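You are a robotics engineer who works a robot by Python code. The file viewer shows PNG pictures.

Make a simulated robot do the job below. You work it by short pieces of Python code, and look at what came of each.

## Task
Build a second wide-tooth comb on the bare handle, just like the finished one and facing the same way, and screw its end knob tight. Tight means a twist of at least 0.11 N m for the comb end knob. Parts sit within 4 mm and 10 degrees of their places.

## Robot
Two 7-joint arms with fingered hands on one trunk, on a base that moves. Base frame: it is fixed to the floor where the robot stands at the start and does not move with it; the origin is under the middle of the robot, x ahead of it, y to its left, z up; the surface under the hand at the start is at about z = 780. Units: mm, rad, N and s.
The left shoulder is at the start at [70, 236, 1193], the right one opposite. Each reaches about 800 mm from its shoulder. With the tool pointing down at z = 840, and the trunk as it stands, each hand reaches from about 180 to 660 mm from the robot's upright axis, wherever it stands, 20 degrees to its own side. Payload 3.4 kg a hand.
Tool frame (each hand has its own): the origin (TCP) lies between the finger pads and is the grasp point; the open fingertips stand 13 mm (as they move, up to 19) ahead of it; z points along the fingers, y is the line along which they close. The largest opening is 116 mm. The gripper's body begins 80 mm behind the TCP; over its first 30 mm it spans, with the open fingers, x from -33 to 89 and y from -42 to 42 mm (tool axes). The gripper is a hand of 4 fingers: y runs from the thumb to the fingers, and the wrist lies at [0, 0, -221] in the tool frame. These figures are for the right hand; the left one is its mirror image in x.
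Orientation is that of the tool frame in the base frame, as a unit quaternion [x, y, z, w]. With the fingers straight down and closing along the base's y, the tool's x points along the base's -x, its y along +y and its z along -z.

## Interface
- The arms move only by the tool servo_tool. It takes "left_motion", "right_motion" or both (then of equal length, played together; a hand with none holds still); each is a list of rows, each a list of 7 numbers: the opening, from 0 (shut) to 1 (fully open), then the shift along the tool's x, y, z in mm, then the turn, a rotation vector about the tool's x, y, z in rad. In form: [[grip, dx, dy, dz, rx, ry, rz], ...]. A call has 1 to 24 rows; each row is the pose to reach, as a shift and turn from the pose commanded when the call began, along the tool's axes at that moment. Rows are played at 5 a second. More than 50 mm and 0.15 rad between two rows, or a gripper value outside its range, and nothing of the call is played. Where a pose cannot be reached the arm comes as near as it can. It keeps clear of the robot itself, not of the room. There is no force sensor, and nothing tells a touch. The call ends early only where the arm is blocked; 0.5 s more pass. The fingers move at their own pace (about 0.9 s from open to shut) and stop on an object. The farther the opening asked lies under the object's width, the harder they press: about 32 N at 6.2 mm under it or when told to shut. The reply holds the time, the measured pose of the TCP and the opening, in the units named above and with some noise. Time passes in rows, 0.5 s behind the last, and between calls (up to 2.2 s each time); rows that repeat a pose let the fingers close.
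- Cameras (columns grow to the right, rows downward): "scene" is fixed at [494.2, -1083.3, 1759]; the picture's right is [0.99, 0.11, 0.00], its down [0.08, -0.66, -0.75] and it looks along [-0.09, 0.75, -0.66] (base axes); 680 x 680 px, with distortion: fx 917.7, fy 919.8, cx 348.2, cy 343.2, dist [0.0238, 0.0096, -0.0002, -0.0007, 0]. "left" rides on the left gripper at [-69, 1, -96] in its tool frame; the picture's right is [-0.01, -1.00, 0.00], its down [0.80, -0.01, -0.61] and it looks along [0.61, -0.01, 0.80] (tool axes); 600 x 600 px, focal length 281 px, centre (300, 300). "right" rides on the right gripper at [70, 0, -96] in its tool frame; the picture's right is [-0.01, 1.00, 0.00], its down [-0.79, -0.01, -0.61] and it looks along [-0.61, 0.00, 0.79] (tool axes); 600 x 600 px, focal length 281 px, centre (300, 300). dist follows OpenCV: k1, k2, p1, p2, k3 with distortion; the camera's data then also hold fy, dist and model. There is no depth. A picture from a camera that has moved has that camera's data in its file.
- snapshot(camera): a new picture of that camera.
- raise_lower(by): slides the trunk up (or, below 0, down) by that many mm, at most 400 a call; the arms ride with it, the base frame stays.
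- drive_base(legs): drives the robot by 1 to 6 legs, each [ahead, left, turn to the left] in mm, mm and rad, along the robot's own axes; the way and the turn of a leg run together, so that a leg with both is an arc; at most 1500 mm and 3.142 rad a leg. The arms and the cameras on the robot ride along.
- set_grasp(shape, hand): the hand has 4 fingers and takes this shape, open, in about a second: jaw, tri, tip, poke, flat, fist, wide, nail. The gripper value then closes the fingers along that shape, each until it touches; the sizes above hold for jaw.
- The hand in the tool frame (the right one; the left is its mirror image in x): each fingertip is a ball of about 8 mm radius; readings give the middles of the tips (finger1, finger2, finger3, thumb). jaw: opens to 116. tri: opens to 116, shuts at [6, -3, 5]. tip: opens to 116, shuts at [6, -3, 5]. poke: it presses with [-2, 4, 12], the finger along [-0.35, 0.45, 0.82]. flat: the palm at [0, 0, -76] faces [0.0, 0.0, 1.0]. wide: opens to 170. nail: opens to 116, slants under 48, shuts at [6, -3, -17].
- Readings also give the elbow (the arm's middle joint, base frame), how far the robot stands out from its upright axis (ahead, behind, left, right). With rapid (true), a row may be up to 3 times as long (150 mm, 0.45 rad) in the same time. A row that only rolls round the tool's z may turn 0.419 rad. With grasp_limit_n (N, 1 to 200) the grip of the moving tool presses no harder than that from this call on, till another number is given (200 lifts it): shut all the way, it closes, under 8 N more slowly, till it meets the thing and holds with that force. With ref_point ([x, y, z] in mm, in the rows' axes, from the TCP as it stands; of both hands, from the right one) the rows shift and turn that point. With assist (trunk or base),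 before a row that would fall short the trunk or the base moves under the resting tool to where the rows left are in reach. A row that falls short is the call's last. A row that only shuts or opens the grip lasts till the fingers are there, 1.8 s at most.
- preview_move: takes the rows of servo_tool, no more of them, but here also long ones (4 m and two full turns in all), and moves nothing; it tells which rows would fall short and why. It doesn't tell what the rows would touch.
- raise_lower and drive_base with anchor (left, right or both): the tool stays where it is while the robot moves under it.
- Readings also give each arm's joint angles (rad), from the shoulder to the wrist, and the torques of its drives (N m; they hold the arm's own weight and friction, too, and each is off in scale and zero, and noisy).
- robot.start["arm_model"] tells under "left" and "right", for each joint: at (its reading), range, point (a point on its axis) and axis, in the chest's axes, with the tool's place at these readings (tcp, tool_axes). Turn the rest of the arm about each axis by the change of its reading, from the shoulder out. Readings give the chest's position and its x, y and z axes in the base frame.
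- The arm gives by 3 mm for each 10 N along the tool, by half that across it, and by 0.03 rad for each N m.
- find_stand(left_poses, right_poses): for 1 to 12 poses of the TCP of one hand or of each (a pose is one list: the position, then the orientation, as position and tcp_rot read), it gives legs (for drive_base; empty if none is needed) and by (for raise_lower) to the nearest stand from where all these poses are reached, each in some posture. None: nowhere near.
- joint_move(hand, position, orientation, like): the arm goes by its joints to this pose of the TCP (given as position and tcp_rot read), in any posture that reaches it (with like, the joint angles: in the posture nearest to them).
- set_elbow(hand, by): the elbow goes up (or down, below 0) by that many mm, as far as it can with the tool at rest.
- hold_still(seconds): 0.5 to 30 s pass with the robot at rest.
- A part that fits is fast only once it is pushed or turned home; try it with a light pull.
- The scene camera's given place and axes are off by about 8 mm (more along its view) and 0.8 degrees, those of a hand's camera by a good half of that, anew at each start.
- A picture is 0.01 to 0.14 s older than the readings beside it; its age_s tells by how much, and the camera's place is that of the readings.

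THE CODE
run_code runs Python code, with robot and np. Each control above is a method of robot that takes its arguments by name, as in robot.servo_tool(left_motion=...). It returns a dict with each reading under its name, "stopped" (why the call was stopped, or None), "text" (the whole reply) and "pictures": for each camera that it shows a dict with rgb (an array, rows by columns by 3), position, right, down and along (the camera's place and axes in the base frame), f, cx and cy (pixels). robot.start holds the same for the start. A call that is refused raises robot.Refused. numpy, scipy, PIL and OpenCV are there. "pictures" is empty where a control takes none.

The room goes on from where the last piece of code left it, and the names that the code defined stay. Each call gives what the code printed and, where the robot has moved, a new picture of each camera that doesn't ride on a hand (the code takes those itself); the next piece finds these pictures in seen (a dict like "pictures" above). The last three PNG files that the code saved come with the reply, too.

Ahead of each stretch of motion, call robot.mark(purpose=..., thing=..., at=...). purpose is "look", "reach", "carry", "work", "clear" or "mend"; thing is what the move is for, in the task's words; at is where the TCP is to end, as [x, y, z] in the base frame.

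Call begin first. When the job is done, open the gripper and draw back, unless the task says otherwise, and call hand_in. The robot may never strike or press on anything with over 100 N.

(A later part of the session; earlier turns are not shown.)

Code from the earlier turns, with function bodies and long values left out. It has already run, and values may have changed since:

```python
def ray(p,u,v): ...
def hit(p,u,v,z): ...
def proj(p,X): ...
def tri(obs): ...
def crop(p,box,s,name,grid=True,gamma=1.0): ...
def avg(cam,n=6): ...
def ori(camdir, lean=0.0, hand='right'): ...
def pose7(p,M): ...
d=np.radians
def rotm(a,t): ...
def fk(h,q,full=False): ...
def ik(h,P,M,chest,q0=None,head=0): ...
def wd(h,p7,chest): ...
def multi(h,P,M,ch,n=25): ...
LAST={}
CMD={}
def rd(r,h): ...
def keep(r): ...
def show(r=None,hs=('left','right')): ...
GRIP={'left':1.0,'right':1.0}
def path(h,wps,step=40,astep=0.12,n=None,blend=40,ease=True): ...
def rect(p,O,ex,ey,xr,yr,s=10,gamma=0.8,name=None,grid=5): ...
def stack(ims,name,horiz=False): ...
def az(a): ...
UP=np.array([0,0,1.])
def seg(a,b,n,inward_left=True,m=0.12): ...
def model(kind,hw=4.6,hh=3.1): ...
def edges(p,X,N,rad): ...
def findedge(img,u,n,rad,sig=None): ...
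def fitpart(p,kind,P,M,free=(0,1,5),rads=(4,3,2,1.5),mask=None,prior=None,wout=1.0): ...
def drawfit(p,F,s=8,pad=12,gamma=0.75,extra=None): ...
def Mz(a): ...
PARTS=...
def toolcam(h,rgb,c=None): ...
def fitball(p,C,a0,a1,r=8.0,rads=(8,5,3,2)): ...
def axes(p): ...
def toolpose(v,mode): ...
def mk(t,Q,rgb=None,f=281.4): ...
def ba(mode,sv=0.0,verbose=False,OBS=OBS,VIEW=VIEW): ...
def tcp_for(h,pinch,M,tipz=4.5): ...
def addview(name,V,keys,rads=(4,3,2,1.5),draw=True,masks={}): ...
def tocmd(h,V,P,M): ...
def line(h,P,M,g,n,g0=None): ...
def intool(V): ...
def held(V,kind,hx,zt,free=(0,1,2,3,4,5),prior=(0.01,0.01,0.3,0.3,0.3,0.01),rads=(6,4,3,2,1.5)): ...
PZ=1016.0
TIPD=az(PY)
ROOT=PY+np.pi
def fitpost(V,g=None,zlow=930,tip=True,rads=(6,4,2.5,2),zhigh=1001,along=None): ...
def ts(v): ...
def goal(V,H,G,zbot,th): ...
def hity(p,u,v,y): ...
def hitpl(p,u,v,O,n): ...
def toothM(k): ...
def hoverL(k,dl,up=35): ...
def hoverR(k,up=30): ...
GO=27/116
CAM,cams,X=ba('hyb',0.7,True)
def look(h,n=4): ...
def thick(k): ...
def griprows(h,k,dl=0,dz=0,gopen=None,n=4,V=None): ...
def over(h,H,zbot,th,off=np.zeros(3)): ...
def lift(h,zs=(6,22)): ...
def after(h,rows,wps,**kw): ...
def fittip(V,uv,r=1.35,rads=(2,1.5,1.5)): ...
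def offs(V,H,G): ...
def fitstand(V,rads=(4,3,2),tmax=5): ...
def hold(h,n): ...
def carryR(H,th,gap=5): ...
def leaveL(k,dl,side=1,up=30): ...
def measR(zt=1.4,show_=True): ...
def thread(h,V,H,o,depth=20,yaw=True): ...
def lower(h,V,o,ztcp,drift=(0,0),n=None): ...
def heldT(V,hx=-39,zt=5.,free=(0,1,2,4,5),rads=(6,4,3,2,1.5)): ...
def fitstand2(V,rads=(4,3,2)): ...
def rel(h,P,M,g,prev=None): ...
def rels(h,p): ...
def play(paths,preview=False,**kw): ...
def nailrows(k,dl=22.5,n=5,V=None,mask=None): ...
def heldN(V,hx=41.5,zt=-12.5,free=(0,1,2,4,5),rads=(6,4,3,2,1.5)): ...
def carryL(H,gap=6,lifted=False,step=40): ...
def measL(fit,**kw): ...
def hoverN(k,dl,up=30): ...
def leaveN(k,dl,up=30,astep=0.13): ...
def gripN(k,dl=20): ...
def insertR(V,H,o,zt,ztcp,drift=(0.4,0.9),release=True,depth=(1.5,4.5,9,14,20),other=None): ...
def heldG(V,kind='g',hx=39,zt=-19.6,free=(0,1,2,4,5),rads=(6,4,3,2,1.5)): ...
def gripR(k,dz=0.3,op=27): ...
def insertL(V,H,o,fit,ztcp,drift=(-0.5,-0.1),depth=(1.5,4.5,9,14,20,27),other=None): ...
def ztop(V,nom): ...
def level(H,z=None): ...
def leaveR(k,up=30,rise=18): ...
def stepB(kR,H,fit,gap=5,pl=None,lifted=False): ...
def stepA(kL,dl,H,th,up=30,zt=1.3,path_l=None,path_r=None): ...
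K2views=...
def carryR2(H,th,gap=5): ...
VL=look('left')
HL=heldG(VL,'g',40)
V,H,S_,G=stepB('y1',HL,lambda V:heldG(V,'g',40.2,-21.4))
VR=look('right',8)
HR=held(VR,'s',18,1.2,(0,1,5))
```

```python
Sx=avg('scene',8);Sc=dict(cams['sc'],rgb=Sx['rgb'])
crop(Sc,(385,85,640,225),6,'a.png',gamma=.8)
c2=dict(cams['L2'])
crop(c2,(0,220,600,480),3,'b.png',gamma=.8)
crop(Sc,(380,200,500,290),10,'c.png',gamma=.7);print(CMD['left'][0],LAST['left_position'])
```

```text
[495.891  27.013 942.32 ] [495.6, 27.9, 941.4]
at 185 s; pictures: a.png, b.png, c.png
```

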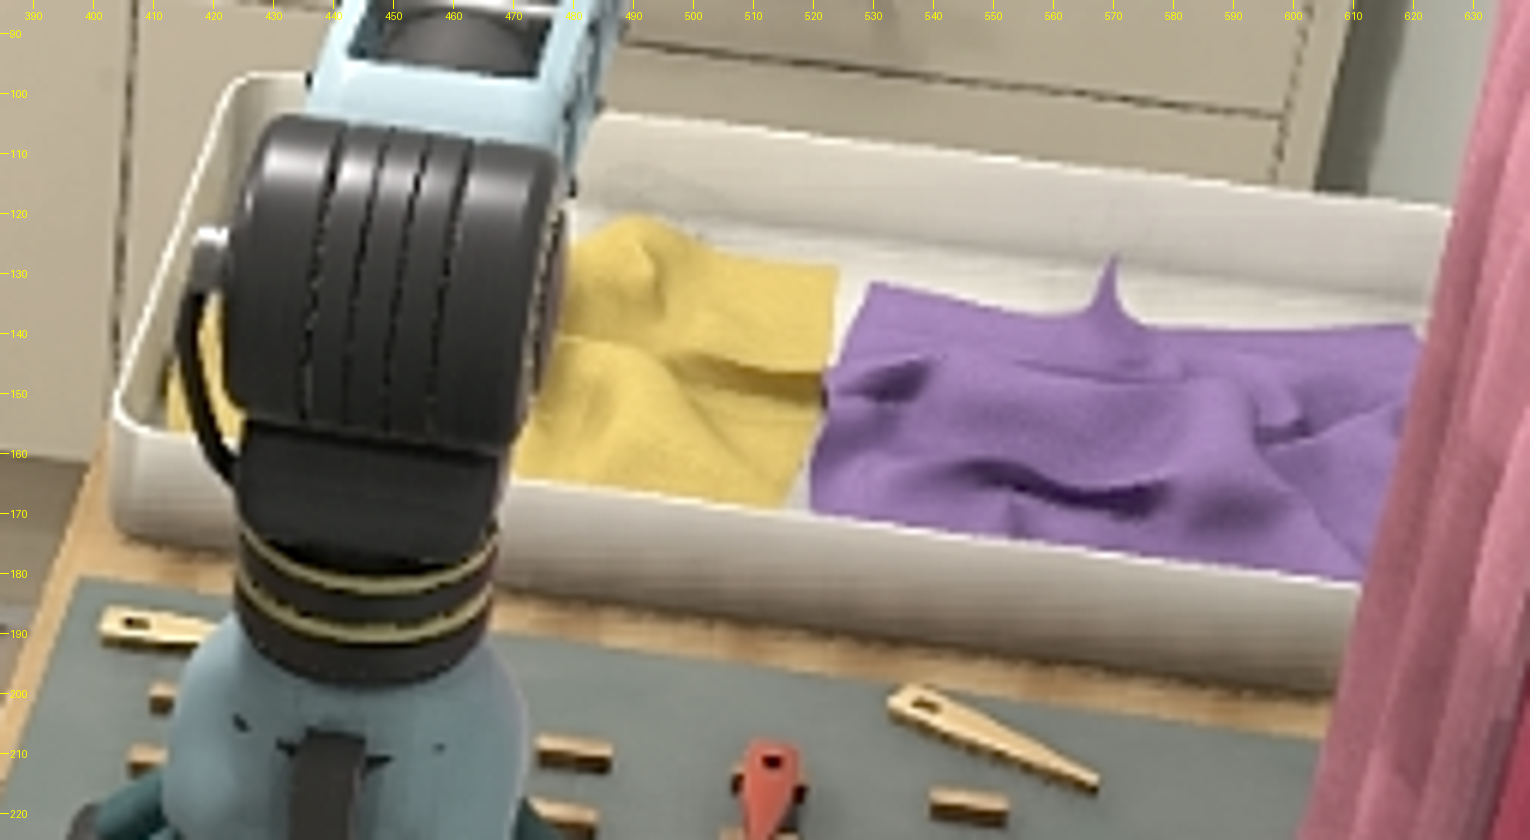

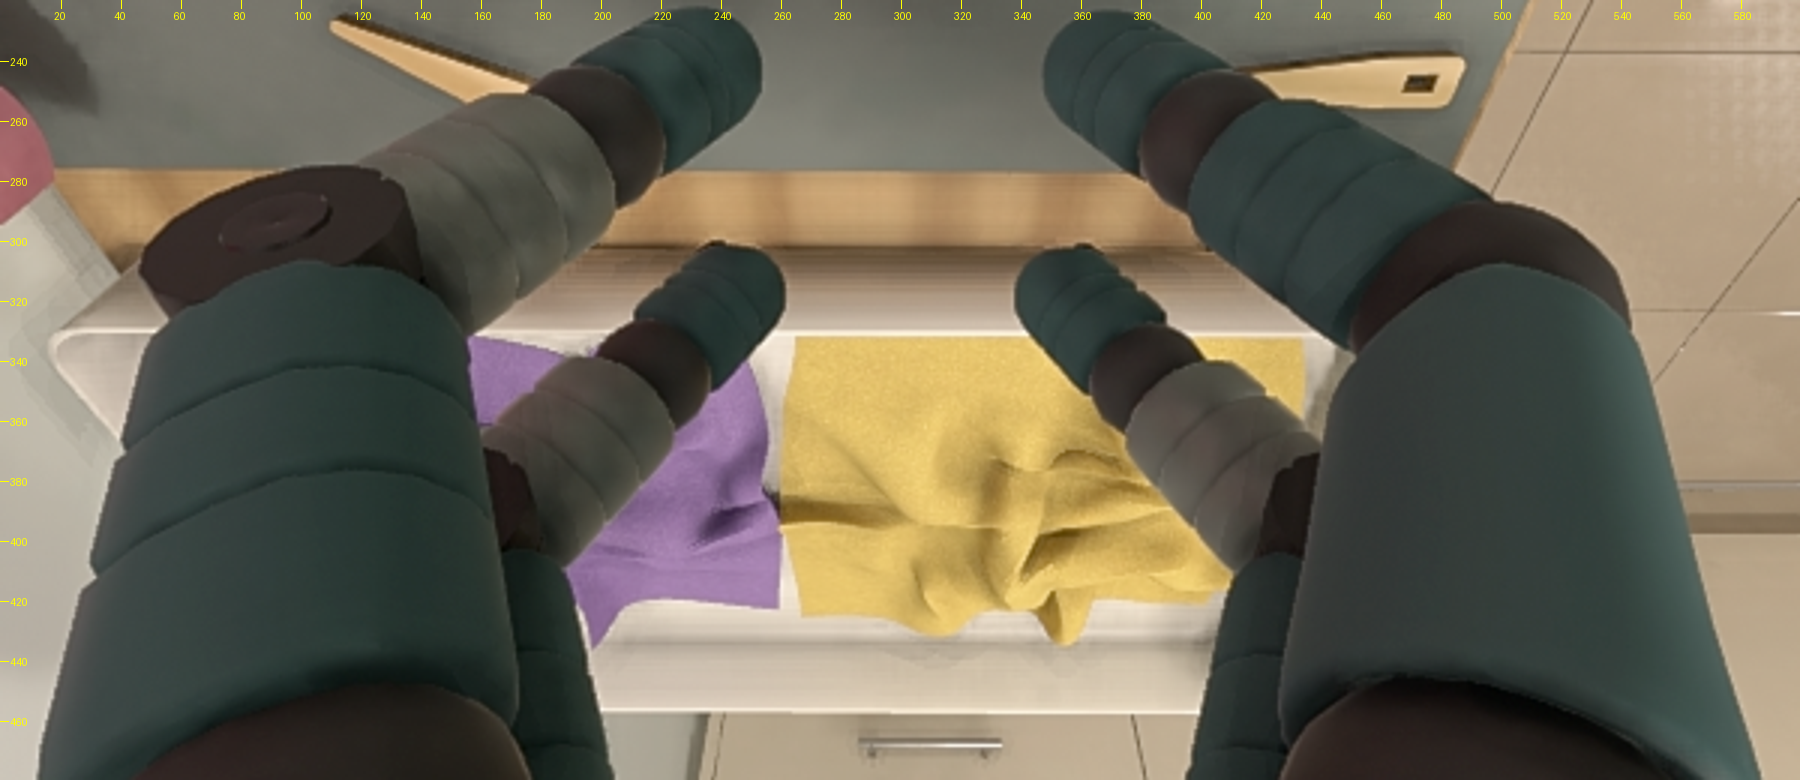

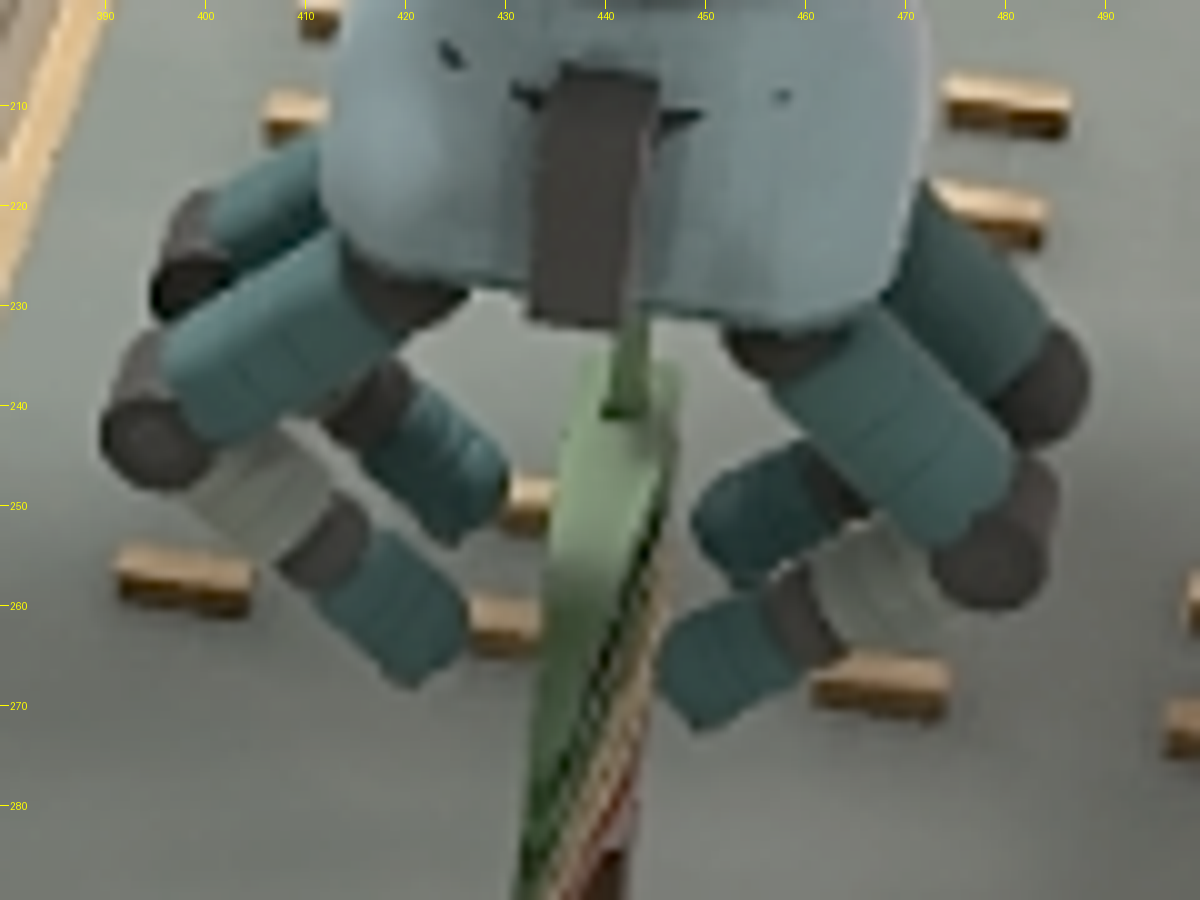

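```python
U=np.array([np.cos(d(-5.5)),np.sin(d(-5.5)),0]);W_=np.cross(UP,U)   # along the tray, toward the tray
def tri2(obs):
    A=[];b=[]
    for p,u,v in obs:
        dd=ray(p,u,v);n=np.array([-dd[2],dd@W_]);n/=np.linalg.norm(n);A.append(n);b.append(n@[p['position']@W_,p['position'][2]])
    return np.linalg.lstsq(np.array(A),np.array(b),rcond=None)[0]
for a,b in [((300,329.5),(490,166.8)),((300,329.5),(580,178.3)),((300,329.5),(412,156.5))]:
    print('rim w,z',tri2([(c2,*a),(Sc,*b)]))
print('foot',tri2([(c2,300,302),(Sc,540,190)]), 'mat edge',hit(c2,300,276,791)@W_)
print('wA',PARTS['wA'][1]@W_,'wE',PARTS['wE'][1]@W_)
Pv,Mv=rd(LAST,'left')
for nm,uv,x in [('knuckle centre -',(395,243.5),29),('outer -',(389.5,243),29),('knuckle centre +',(478.3,255.5),29),('outer +',(484,256),29),('low +',(478,260.5),29),('pip +',(460,261),22)]:
    w=hitpl(Sc,*uv,Pv+Mv[:,0]*x,Mv[:,0]);print(nm,(Mv.T@(w-Pv)).round(1))
print(hit(Sc,403,155,832),hit(c2,16,335,832))
```

```text
rim w,z [581.908 826.096]
rim w,z [582.429 825.547]
rim w,z [580.259 827.834]
foot [574.438 793.348] mat edge 544.4772706162186
wA 509.91457456504673 wE 523.3776601420067
knuckle centre - [ 29.   59.8 -51.4]
outer - [ 29.   67.9 -50.9]
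knuckle centre + [ 29.  -60.5 -51.5]
outer + [ 29.  -68.5 -52.1]
low + [ 29.  -61.  -42.9]
pip + [ 22.  -35.2 -32.4]
[407.43  537.811 832.   ] [845.072 506.821 832.   ]
at 185 s; pictures: none, as the robot has not moved
```

```python
NAME='yellow spacer';ZT=970.5
robot.mark(purpose='carry',thing=NAME,at=[498.,50.,ZT])
P0,M0=CMD['left']
play({'right':lift('right',(4,12,22)),'left':[(P0+TIPD*z/25+[0,0,z],M0,GO) for z in (12,35,60)]})
VR2=look('right');HR2=held(VR2,'s',18,1.2,(0,1,5));print(HR2['P'],HR2['rms'],LAST['right_opening'])
if LAST['right_opening']>9 and np.linalg.norm(HR2['uv']-HR['uv'])<4:
    P0,M0=CMD['left'];Ph,Mh=hoverN('wA',22.5,36)
    pl=path('left',[([P0[0],P0[1],1030],M0,GO),([512,140,1030],ori(ROOT+0.25,0,'left'),GO),([510,300,950],ori(ROOT+0.9,0,'left'),GO),(Ph+[8,-20,45],Mh,GO),(Ph,Mh,GO)],blend=22,step=42,astep=0.135)
    V,H,S_,G=stepA(None,0,HR2,6,zt=1.2,path_l=pl,path_r=carryR2(HR2,6))
    show(hs=['left'])
```

```text
right t 186.3 at [ 385.6 -279.1  829.3] err [ 0.7  0.5 -0.6] rot [ 0.001 -0.006  0.009] open 12.6
left t 186.3 at [ 496.9   25.6 1003.3] err [1.2 1.  1. ] rot [-0.003  0.    -0.004] open 27.6
[18.405 -0.073  1.2  ] 0.3836745743604863 12.6
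every row is in reach
left t 190.6 at [464.8 467.2 814.7] err [ 1.   1.  -1.1] rot [-0.002  0.004  0.003] open 27.6
right t 190.6 at [ 497.3   51.2 1028.8] err [-2.7  0.7 -0.6] rot [ 0.001 -0.004  0.01 ] open 12.6
held [19.24 -0.53  1.2 ] yaw 0.005 rms 0.46 | off stand [ -1.79  -1.47 186.62] off shaft [-1.79 -1.41 11.62]
t 190.6 stopped None
  left [464.8, 467.2, 814.7] [0.999, -0.051, -0.002, 0.001] open 27.6 tips [[-19.4, 20.8, -17.6], [19.1, 21.3, -18.6], [18.9, -20.7, -17.6], [-19.2, -22.4, -17.7]]
     q [1.164, 1.852, -1.801, 2.087, -1.805, 0.977, 1.911] tq [3.19, 5.02, 3.73, 1.25, -0.05, -0.08, 0.01] elbow [227.9, 544.0, 1211.2]
at 191 s; pictures: scene, a.png
```

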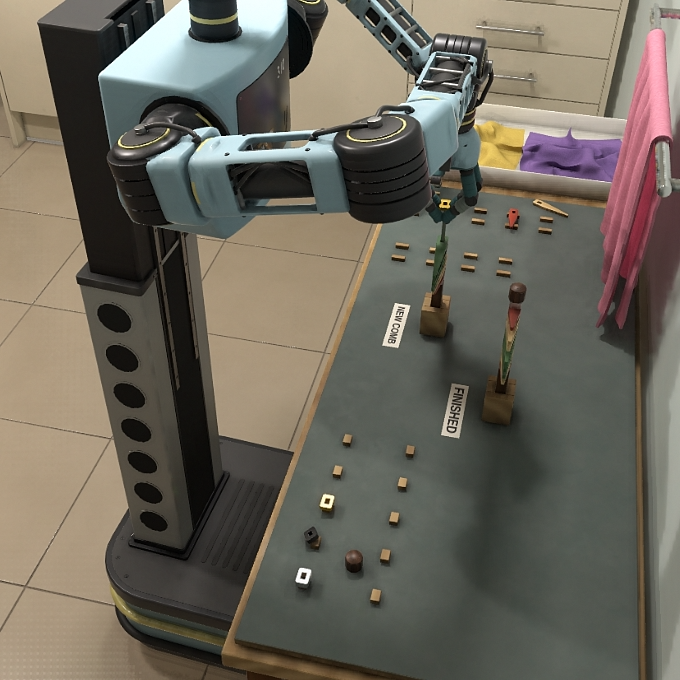

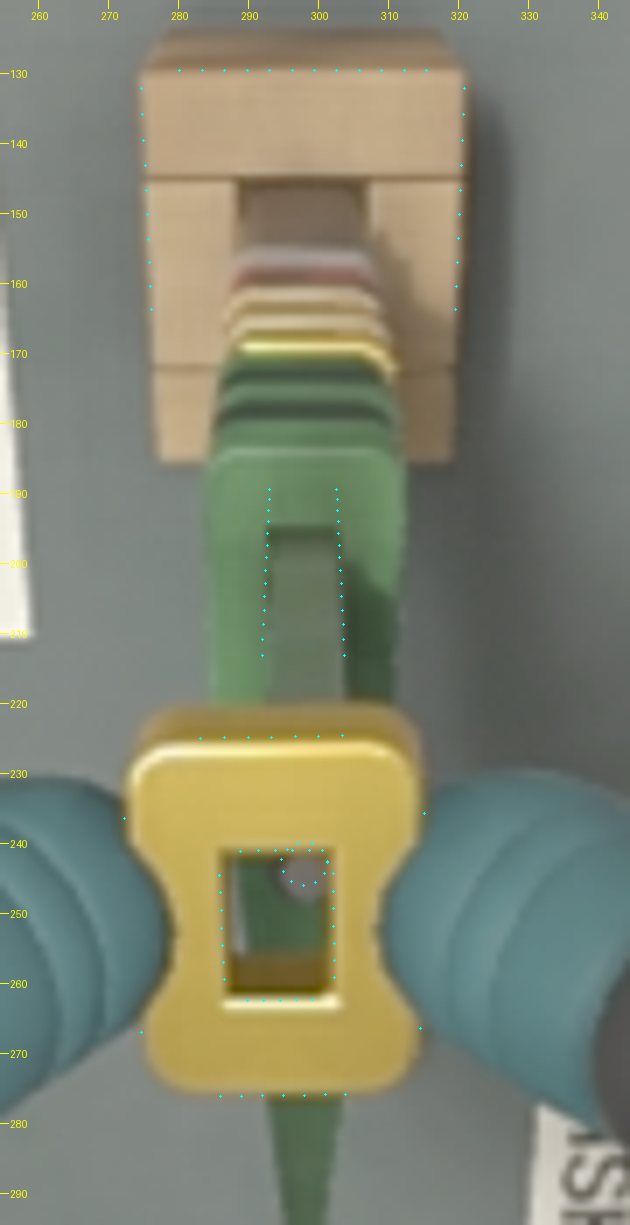

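```python
H=held(V,'s',18.4,2.8,(0,1,5));print(H['P'],offs(V,H,S_))
def nailL(k):
    rl,Fl,VL=nailrows(k,n=4);drawfit(VL,Fl,5).save('b.png');assert Fl['rms']<0.7
    return [(p+[0,0,0.4],m,24/116) for p,m,g in rl]
V3=insertR(V,H,(-0.6,-1.4),2.8,972,other=lambda:nailL('wA'));show(hs=['left'])
if V3:
    P0,M0=CMD['left'];robot.mark(purpose='reach',thing='wooden tooth',at=[float(v) for v in P0])
    play({'left':[(P0,M0,0.0)]*3},grasp_limit_n=5);show(hs=['left'])
    VL=look('left');HL=heldN(VL);print(HL['P'],HL['M'][:,0],HL['rms']);crop(VL,(130,130,470,390),3.5,'c.png',gamma=.7)
```

```text
[18.404 -0.581  2.8  ] [ -0.95  -1.51 185.02]
right t 192.2 at [ 499.3   50.  1008.7] err [-1.5  0.6 -0.7] rot [-0.    -0.003  0.01 ] open 12.6
shift px 0.1 rms 0.44 off [  0.36   0.82 165.12]
wA seen [-0.8  1.1  0. ] z by size 795.9 yaw -4.2 rms 0.61
right t 194.3 at [498.9  49.5 972. ] err [-0.6 -0.6 -0.5] rot [-0.    -0.003  0.01 ] open 27.8
left t 194.3 at [464.9 467.6 784.9] err [ 1.2 -0.6 -0.6] rot [-0.003  0.003  0.   ] open 24.1
t 194.3 stopped None
  left [464.9, 467.6, 784.9] [0.999, -0.038, 0.0, 0.001] open 24.1 tips [[-19.0, 19.4, -17.2], [19.2, 20.0, -17.1], [18.7, -19.9, -18.2], [-18.5, -19.3, -17.0]]
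     q [1.127, 1.785, -1.854, 2.026, -1.84, 0.888, 1.965] tq [3.01, 4.84, 3.66, 1.38, -0.04, -0.1, -0.05] elbow [242.7, 546.0, 1202.8]
left t 195.7 at [464.5 466.9 786.2] err [ 0.8 -1.3  0.7] rot [-0.003  0.001  0.   ] open 4.7
t 195.7 stopped None
  left [464.5, 466.9, 786.2] [0.999, -0.038, 0.001, 0.001] open 4.7 tips [[-19.5, 10.7, -17.6], [18.8, 7.0, -18.1], [19.7, -6.8, -17.8], [-18.7, -10.1, -17.9]]
     q [1.127, 1.787, -1.852, 2.026, -1.836, 0.89, 1.962] tq [2.08, 5.43, 2.76, 0.47, -0.15, 0.08, -0.09] elbow [244.2, 545.3, 1201.2]
[-40.996   0.264 -10.616] [ 1.    -0.005  0.011] 0.4918777046319472
at 196 s; pictures: scene, b.png, a.png, c.png
```

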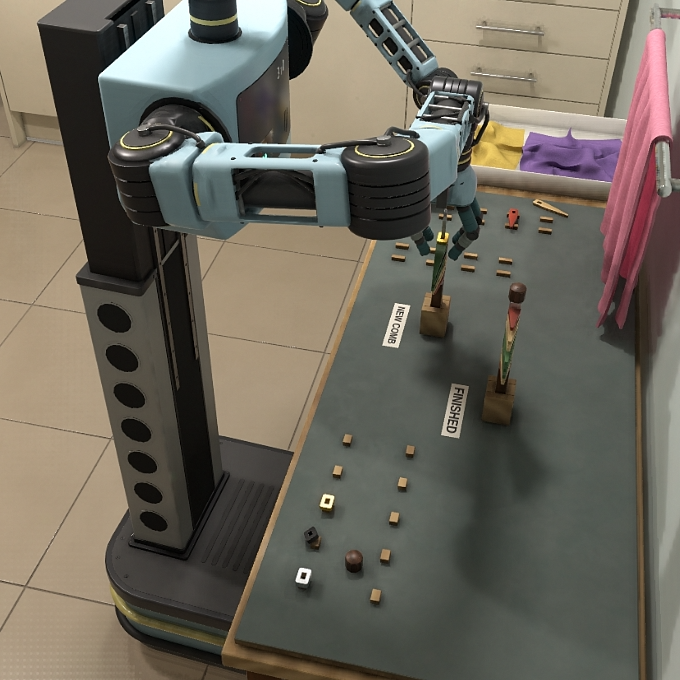

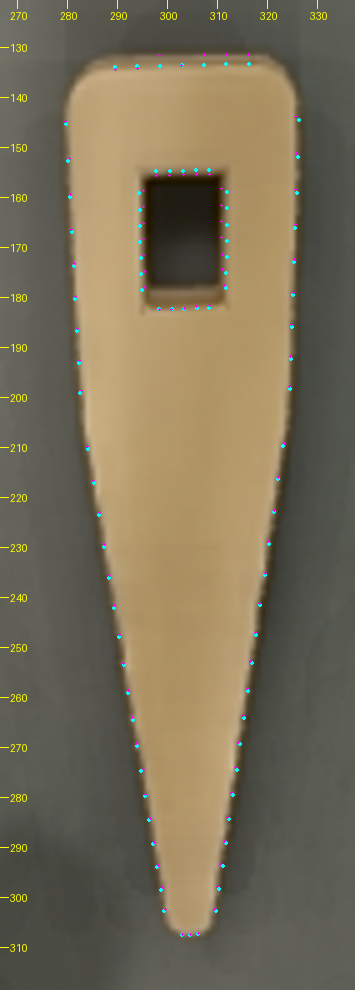

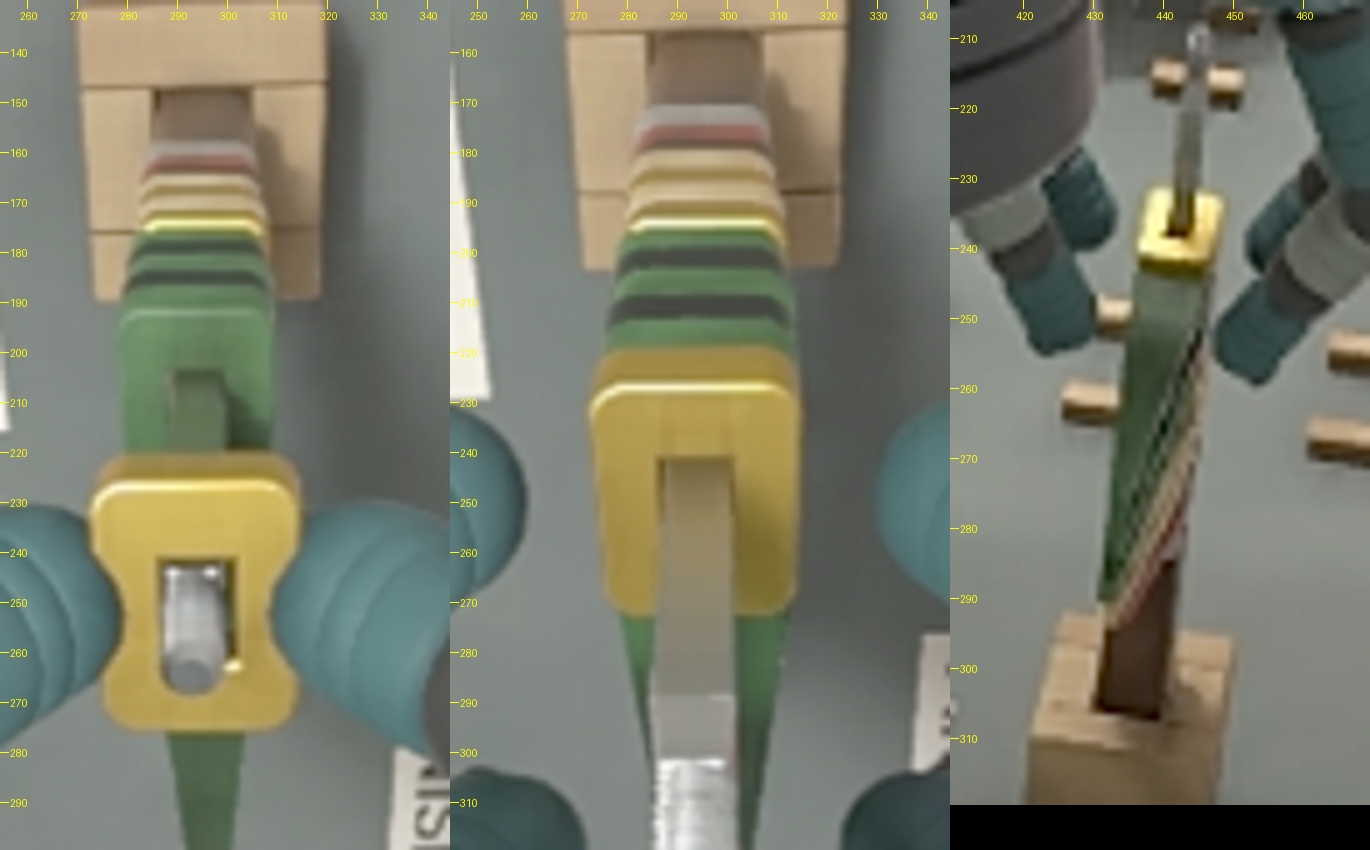

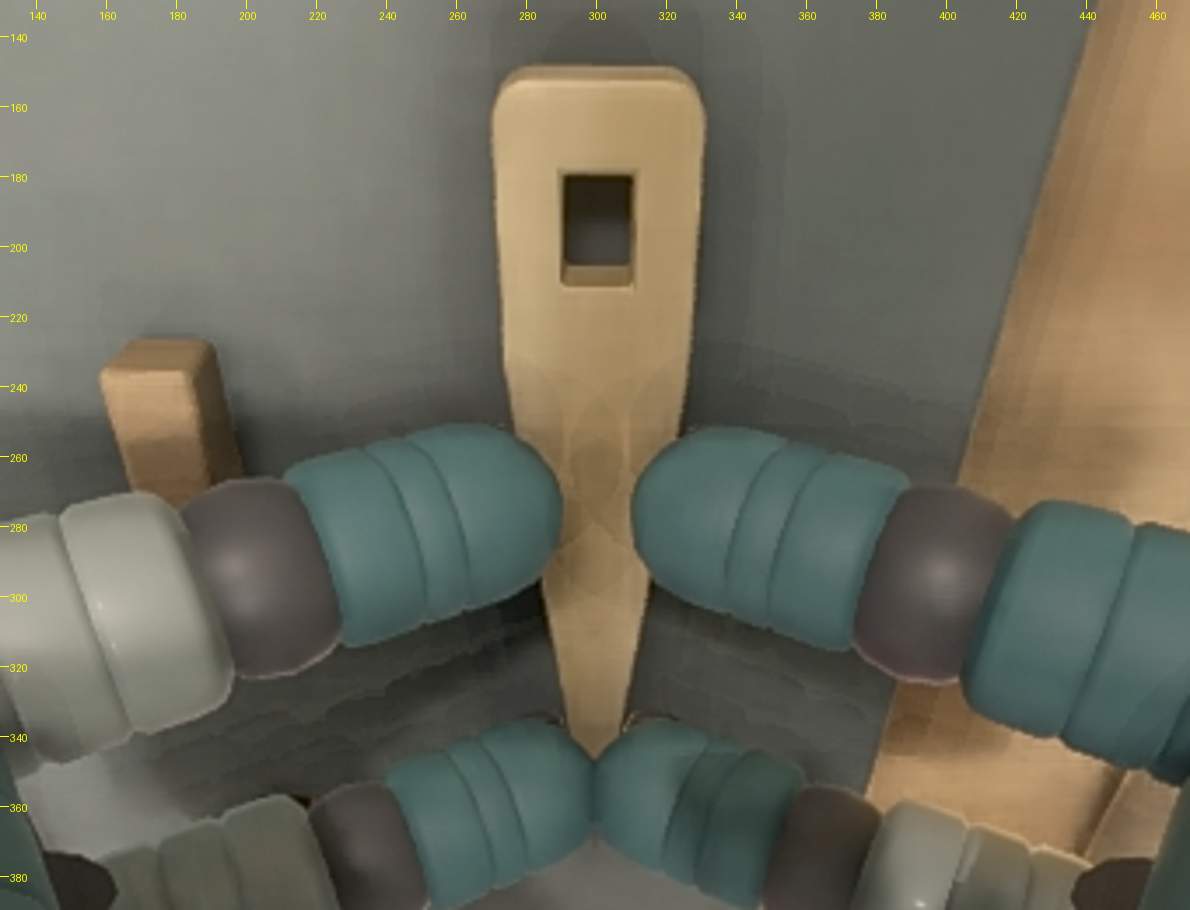

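```python
NAME='wooden tooth';ZT=966.
robot.mark(purpose='carry',thing=NAME,at=[496.,28.,ZT])
P0,M0=CMD['right']
play({'left':lift('left',(3,9,16,22)),'right':line('right',P0+TIPD*50+[0,0,14],M0,GO,4)})
VL2=look('left');HL2=heldN(VL2,41,-10.4);print(HL2['P'],HL2['M'][:,0],HL2['rms'],HL2['uv'],HL['uv'])
def carryFar(H,via,gap=5,step=32):
    Pt,Mt=over('left',level(H),PZ+gap,6);P0,M0=CMD['left'];g=GRIP['left']
    w=[(np.array(p,float),m,g) for p,m in via]+[(Pt+[10,125,20],Mt,g),(Pt+[1,12,16],Mt,g),(Pt,Mt,g)]
    return path('left',w,blend=30,step=step,astep=0.11)
def toHoverR(k,up=30,M=None):
    P0,M0=CMD['right'];Ph,Mh=hoverR(k,up);Ph=Ph-np.array([2.0,-1.,-0.5])
    return path('right',[([455,0.5*Ph[1]+0.5*P0[1]-20,0.5*P0[2]+0.5*Ph[2]],Mh,GO),(Ph+[18,12,30],Mh,GO),(Ph,Mh,GO)],step=30)
if np.linalg.norm(HL2['uv']-HL['uv'])<5 and HL2['rms']<0.8:
    P0,M0=CMD['left']
    pl=carryFar(HL2,[(P0+[12,-20,45],M0),([515,300,945],ori(ROOT+0.5,0,'left'))]);pr=toHoverR('y2')
    if play({'left':pl,'right':pr},preview=True):
        play({'left':pl,'right':pr});V,H,S_,G=measL(lambda V:heldN(V,41,-10.2))
```

```text
left t 197.0 at [464.8 468.9 806.8] err [ 1.1  0.7 -0.7] rot [-0.003  0.003  0.   ] open 4.0
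right t 197.0 at [494.7  -0.1 986.2] err [-0.1 -0.4 -0.3] rot [ 0.001 -0.004  0.01 ] open 28.3
[-41.436  -0.127 -10.728] [1.    0.002 0.012] 0.5442850774834297 [301.807 194.484] [300.389 195.946]
every row is in reach
left t 202.9 at [ 497.4   27.9 1016.3] err [1.5 1.3 0. ] rot [-0.001  0.004 -0.005] open 1.5
right t 202.9 at [ 381.8 -339.4  839.9] err [ 3.1  0.7 -0.3] rot [-0.005 -0.007  0.005] open 28.3
held [-40.64  -0.46  -8.37] [0.998 0.004 0.058] rms 0.46 | off stand [  1.46   1.75 183.3 ] off tip [0.74 1.65 8.3 ] r 1.54
at 203 s; pictures: scene, a.png
```

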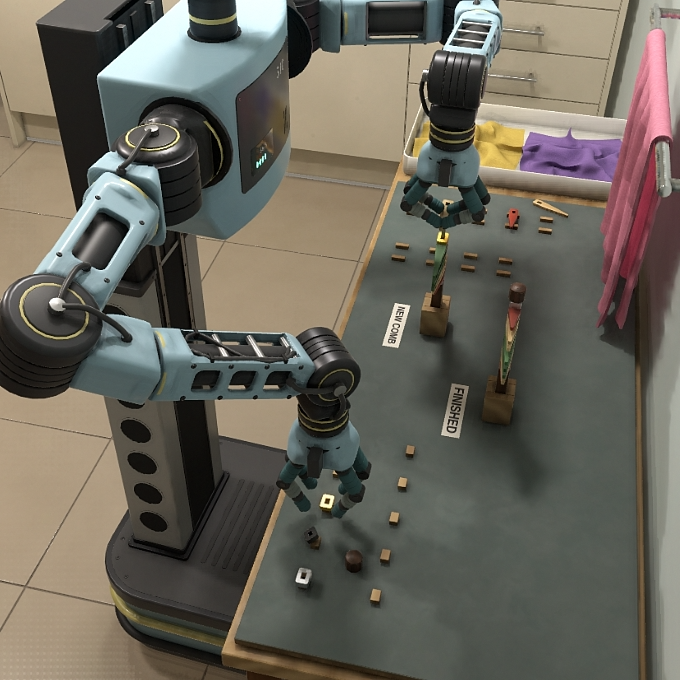

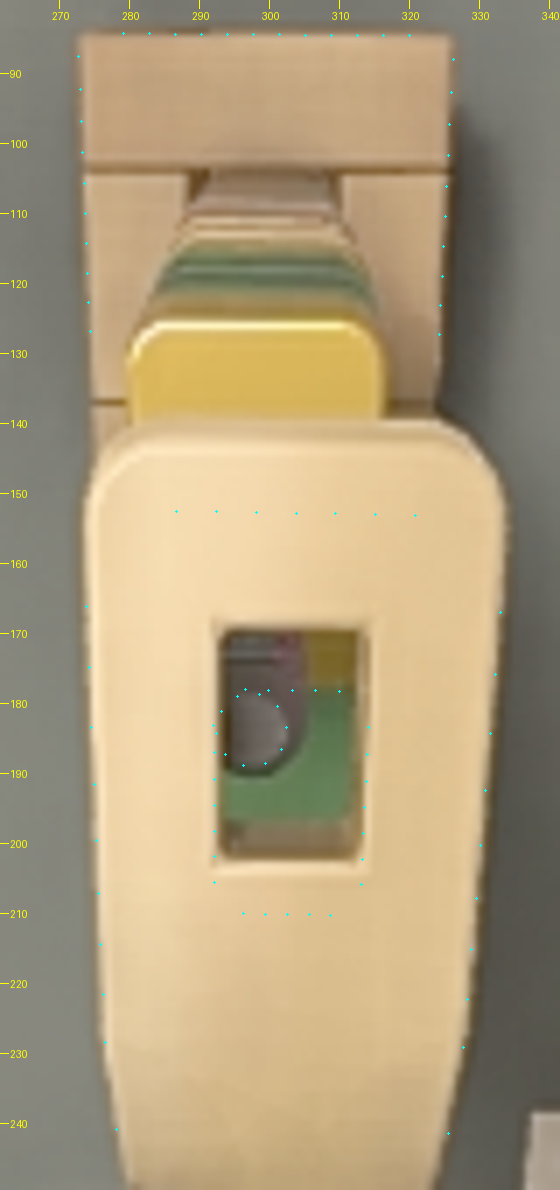

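```python
V=look('left',6);H=heldN(V,43,-8.8,rads=(5,4,3,2,1.5));S_=fitstand(V);G=fittip(V,proj(V,np.r_[S_['P'][:2],PZ])[0]+[0,1.5],rads=(2.5,2,1.5))
print(H['P'],H['M'][:,0],H['rms'],H['uv'],offs(V,H,S_),offs(V,H,G),G['uv'],LAST['left_fingertips'])
stack([drawfit(intool(V),H,5,pad=30),crop(V,(240,230,360,390),6,None,gamma=.7)],'a.png',True);
```

```text
[-42.972  -0.487  -8.463] [1.    0.006 0.029] 0.2842853485111618 [303.111 186.448] [ -0.87   1.78 183.39] [-1.71  1.77  8.39] [297.142 184.259] [[-18.4, 9.2, -18.4], [19.5, 5.7, -18.2], [19.1, -5.8, -17.8], [-19.6, -9.4, -17.9]]
at 203 s; pictures: a.png
```

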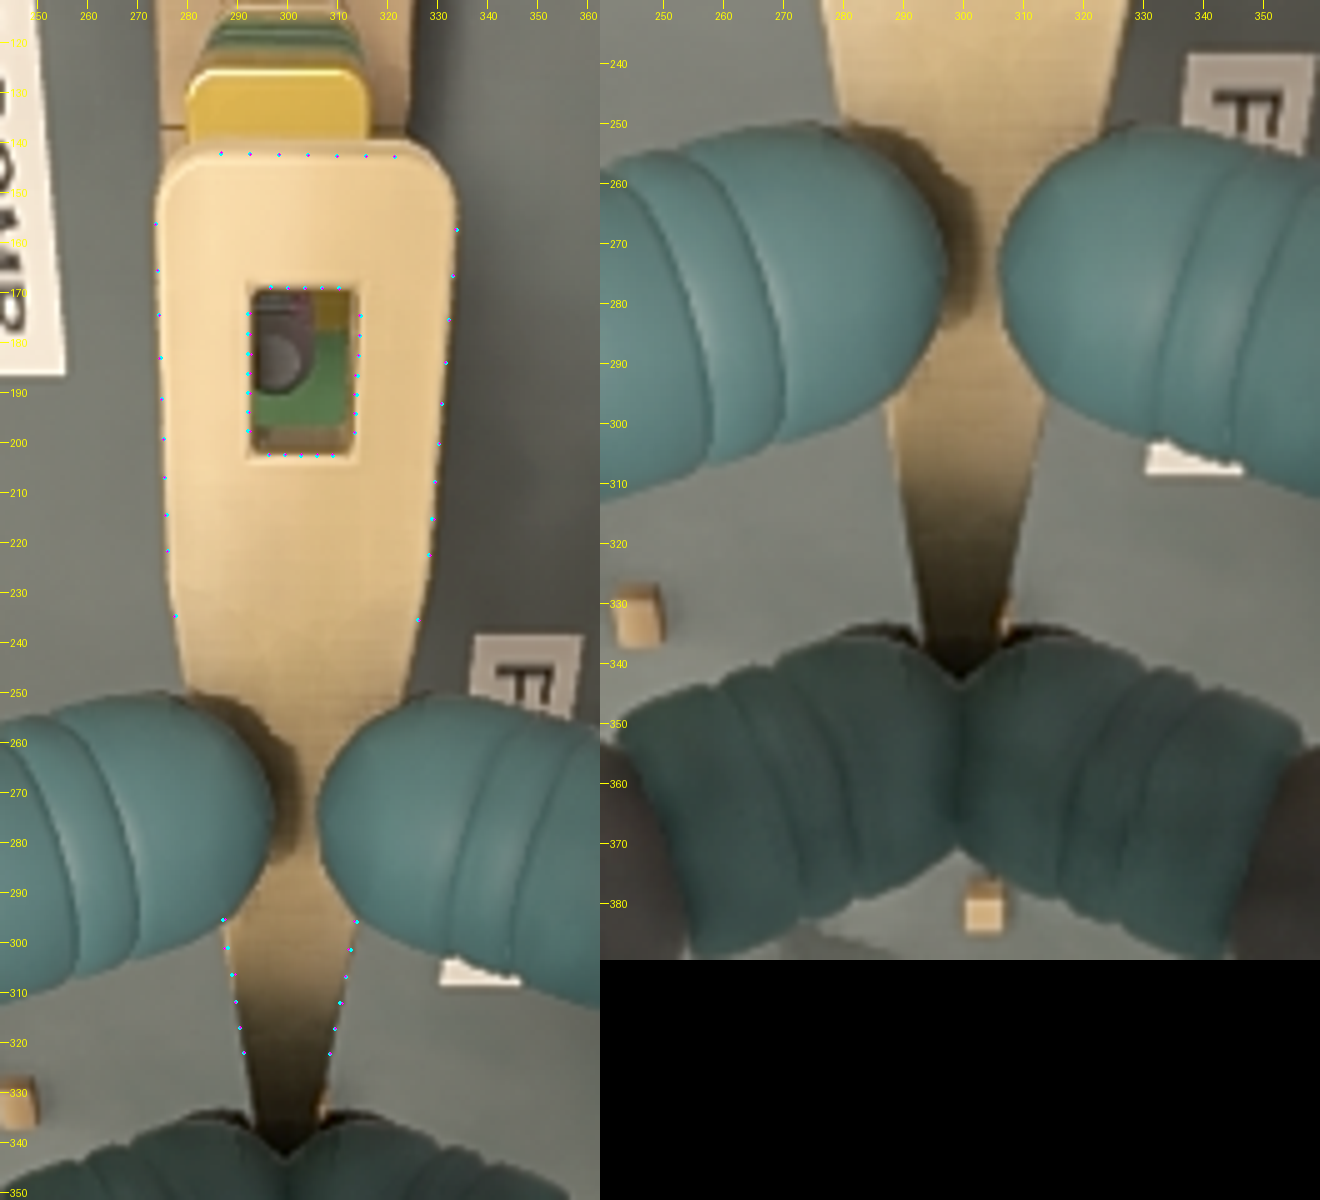

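```python
K2views.append(look('right',8))
V3=insertL(V,H,(-1.1,1.7),lambda V:heldN(V,43,-8.5,(0,1,5),rads=(5,4,3,2,1.5)),968,depth=(0,2,5,9,14,20,26),other=lambda:gripR('y2',dz=-0.5,op=24))
VR=look('right',8);K2views.append(VR);HR=held(VR,'s',18,0.8,(0,1,5));print(HR['P'],HR['rms'],LAST['right_fingertips'])
stack([drawfit(intool(VR),HR,6,pad=30),crop(K2views[-2],(260,285,330,345),10,None,gamma=.6)],'b.png',True);
```

```text
left t 204.7 at [494.4  27.8 990.5] err [0.2 2.1 0.2] rot [-0.001  0.004 -0.005] open 1.5
shift px 0.1 rms 0.34 [-43.   -0.5  -8.5] off [ -0.91  -1.15 157.86]
y2 seen [-0.3  0.5  0. ] yaw -95.2 rms 0.33
left t 207.7 at [494.8  25.4 968.4] err [-0.4  0.9  0.6] rot [-0.001  0.001 -0.005] open 27.0
right t 207.7 at [ 379.3 -342.1  807.3] err [ 1.6 -1.3  1. ] rot [-0.005  0.001  0.008] open 9.9
[19.648 -0.349  0.8  ] 0.2239267964491452 [[18.8, 14.1, 5.1], [-18.9, 11.0, 4.1], [-18.8, -13.8, 4.5], [17.8, -15.1, 4.8]]
at 208 s; pictures: scene, a.png, b.png
```

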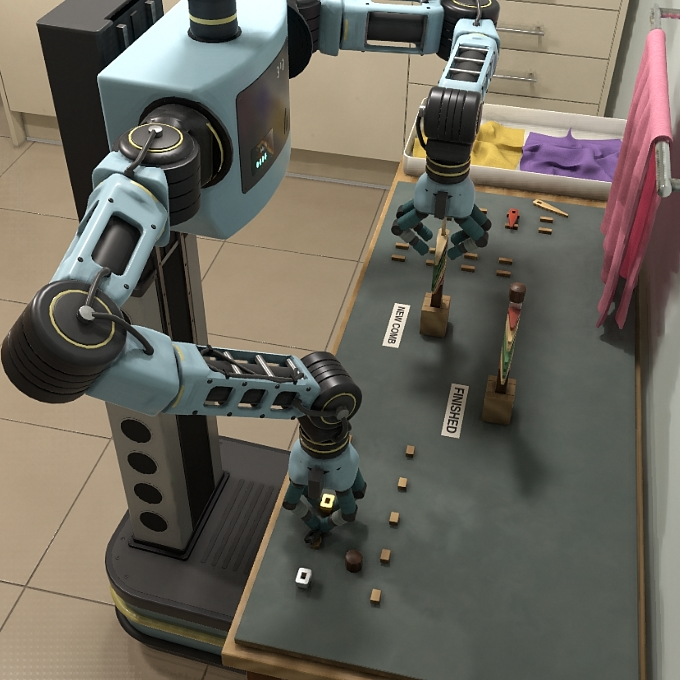

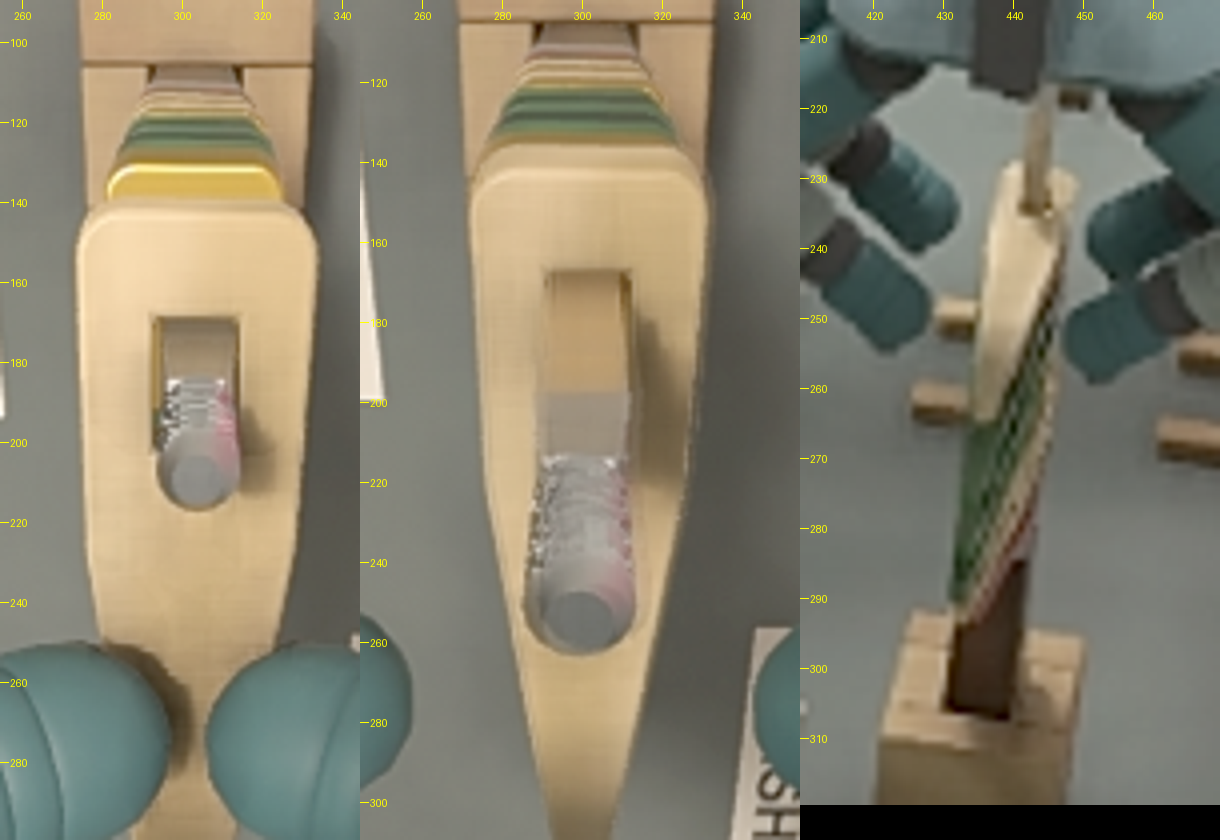

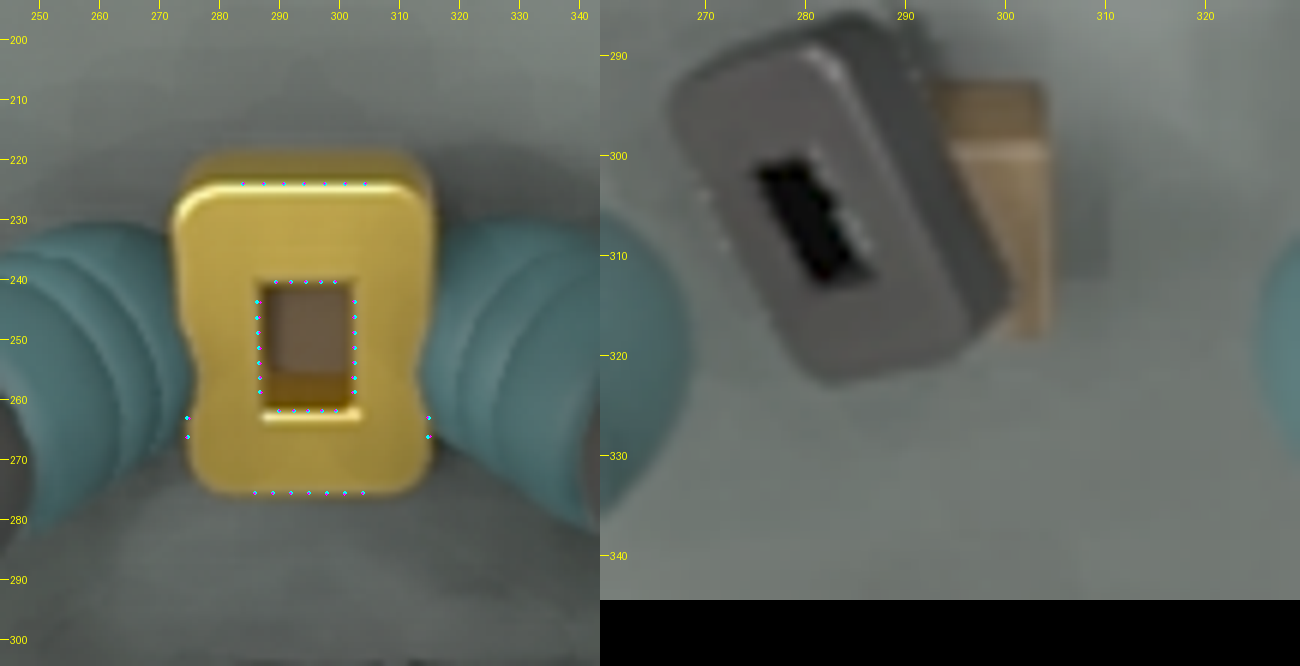

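```python
show(hs=['right']);VR=look('right',8)
stack([crop(VR,(220,200,380,400),6,None,gamma=.6),crop(avg('scene',8),(290,485,360,560),12,None,gamma=.6)],'a.png',True);
```

```text
t 207.7 stopped None
  right [379.3, -342.1, 807.3] [0.738, 0.675, -0.004, -0.002] open 9.9 tips [[18.8, 14.1, 5.1], [-18.9, 11.0, 4.1], [-18.8, -13.8, 4.5], [17.8, -15.1, 4.8]]
     q [1.492, 1.557, -2.129, 2.213, 1.155, -1.082, 0.702] tq [4.56, 0.11, 4.03, 0.91, -0.25, 0.92, -0.01] elbow [150.1, -473.0, 1184.5]
at 208 s; pictures: a.png
```

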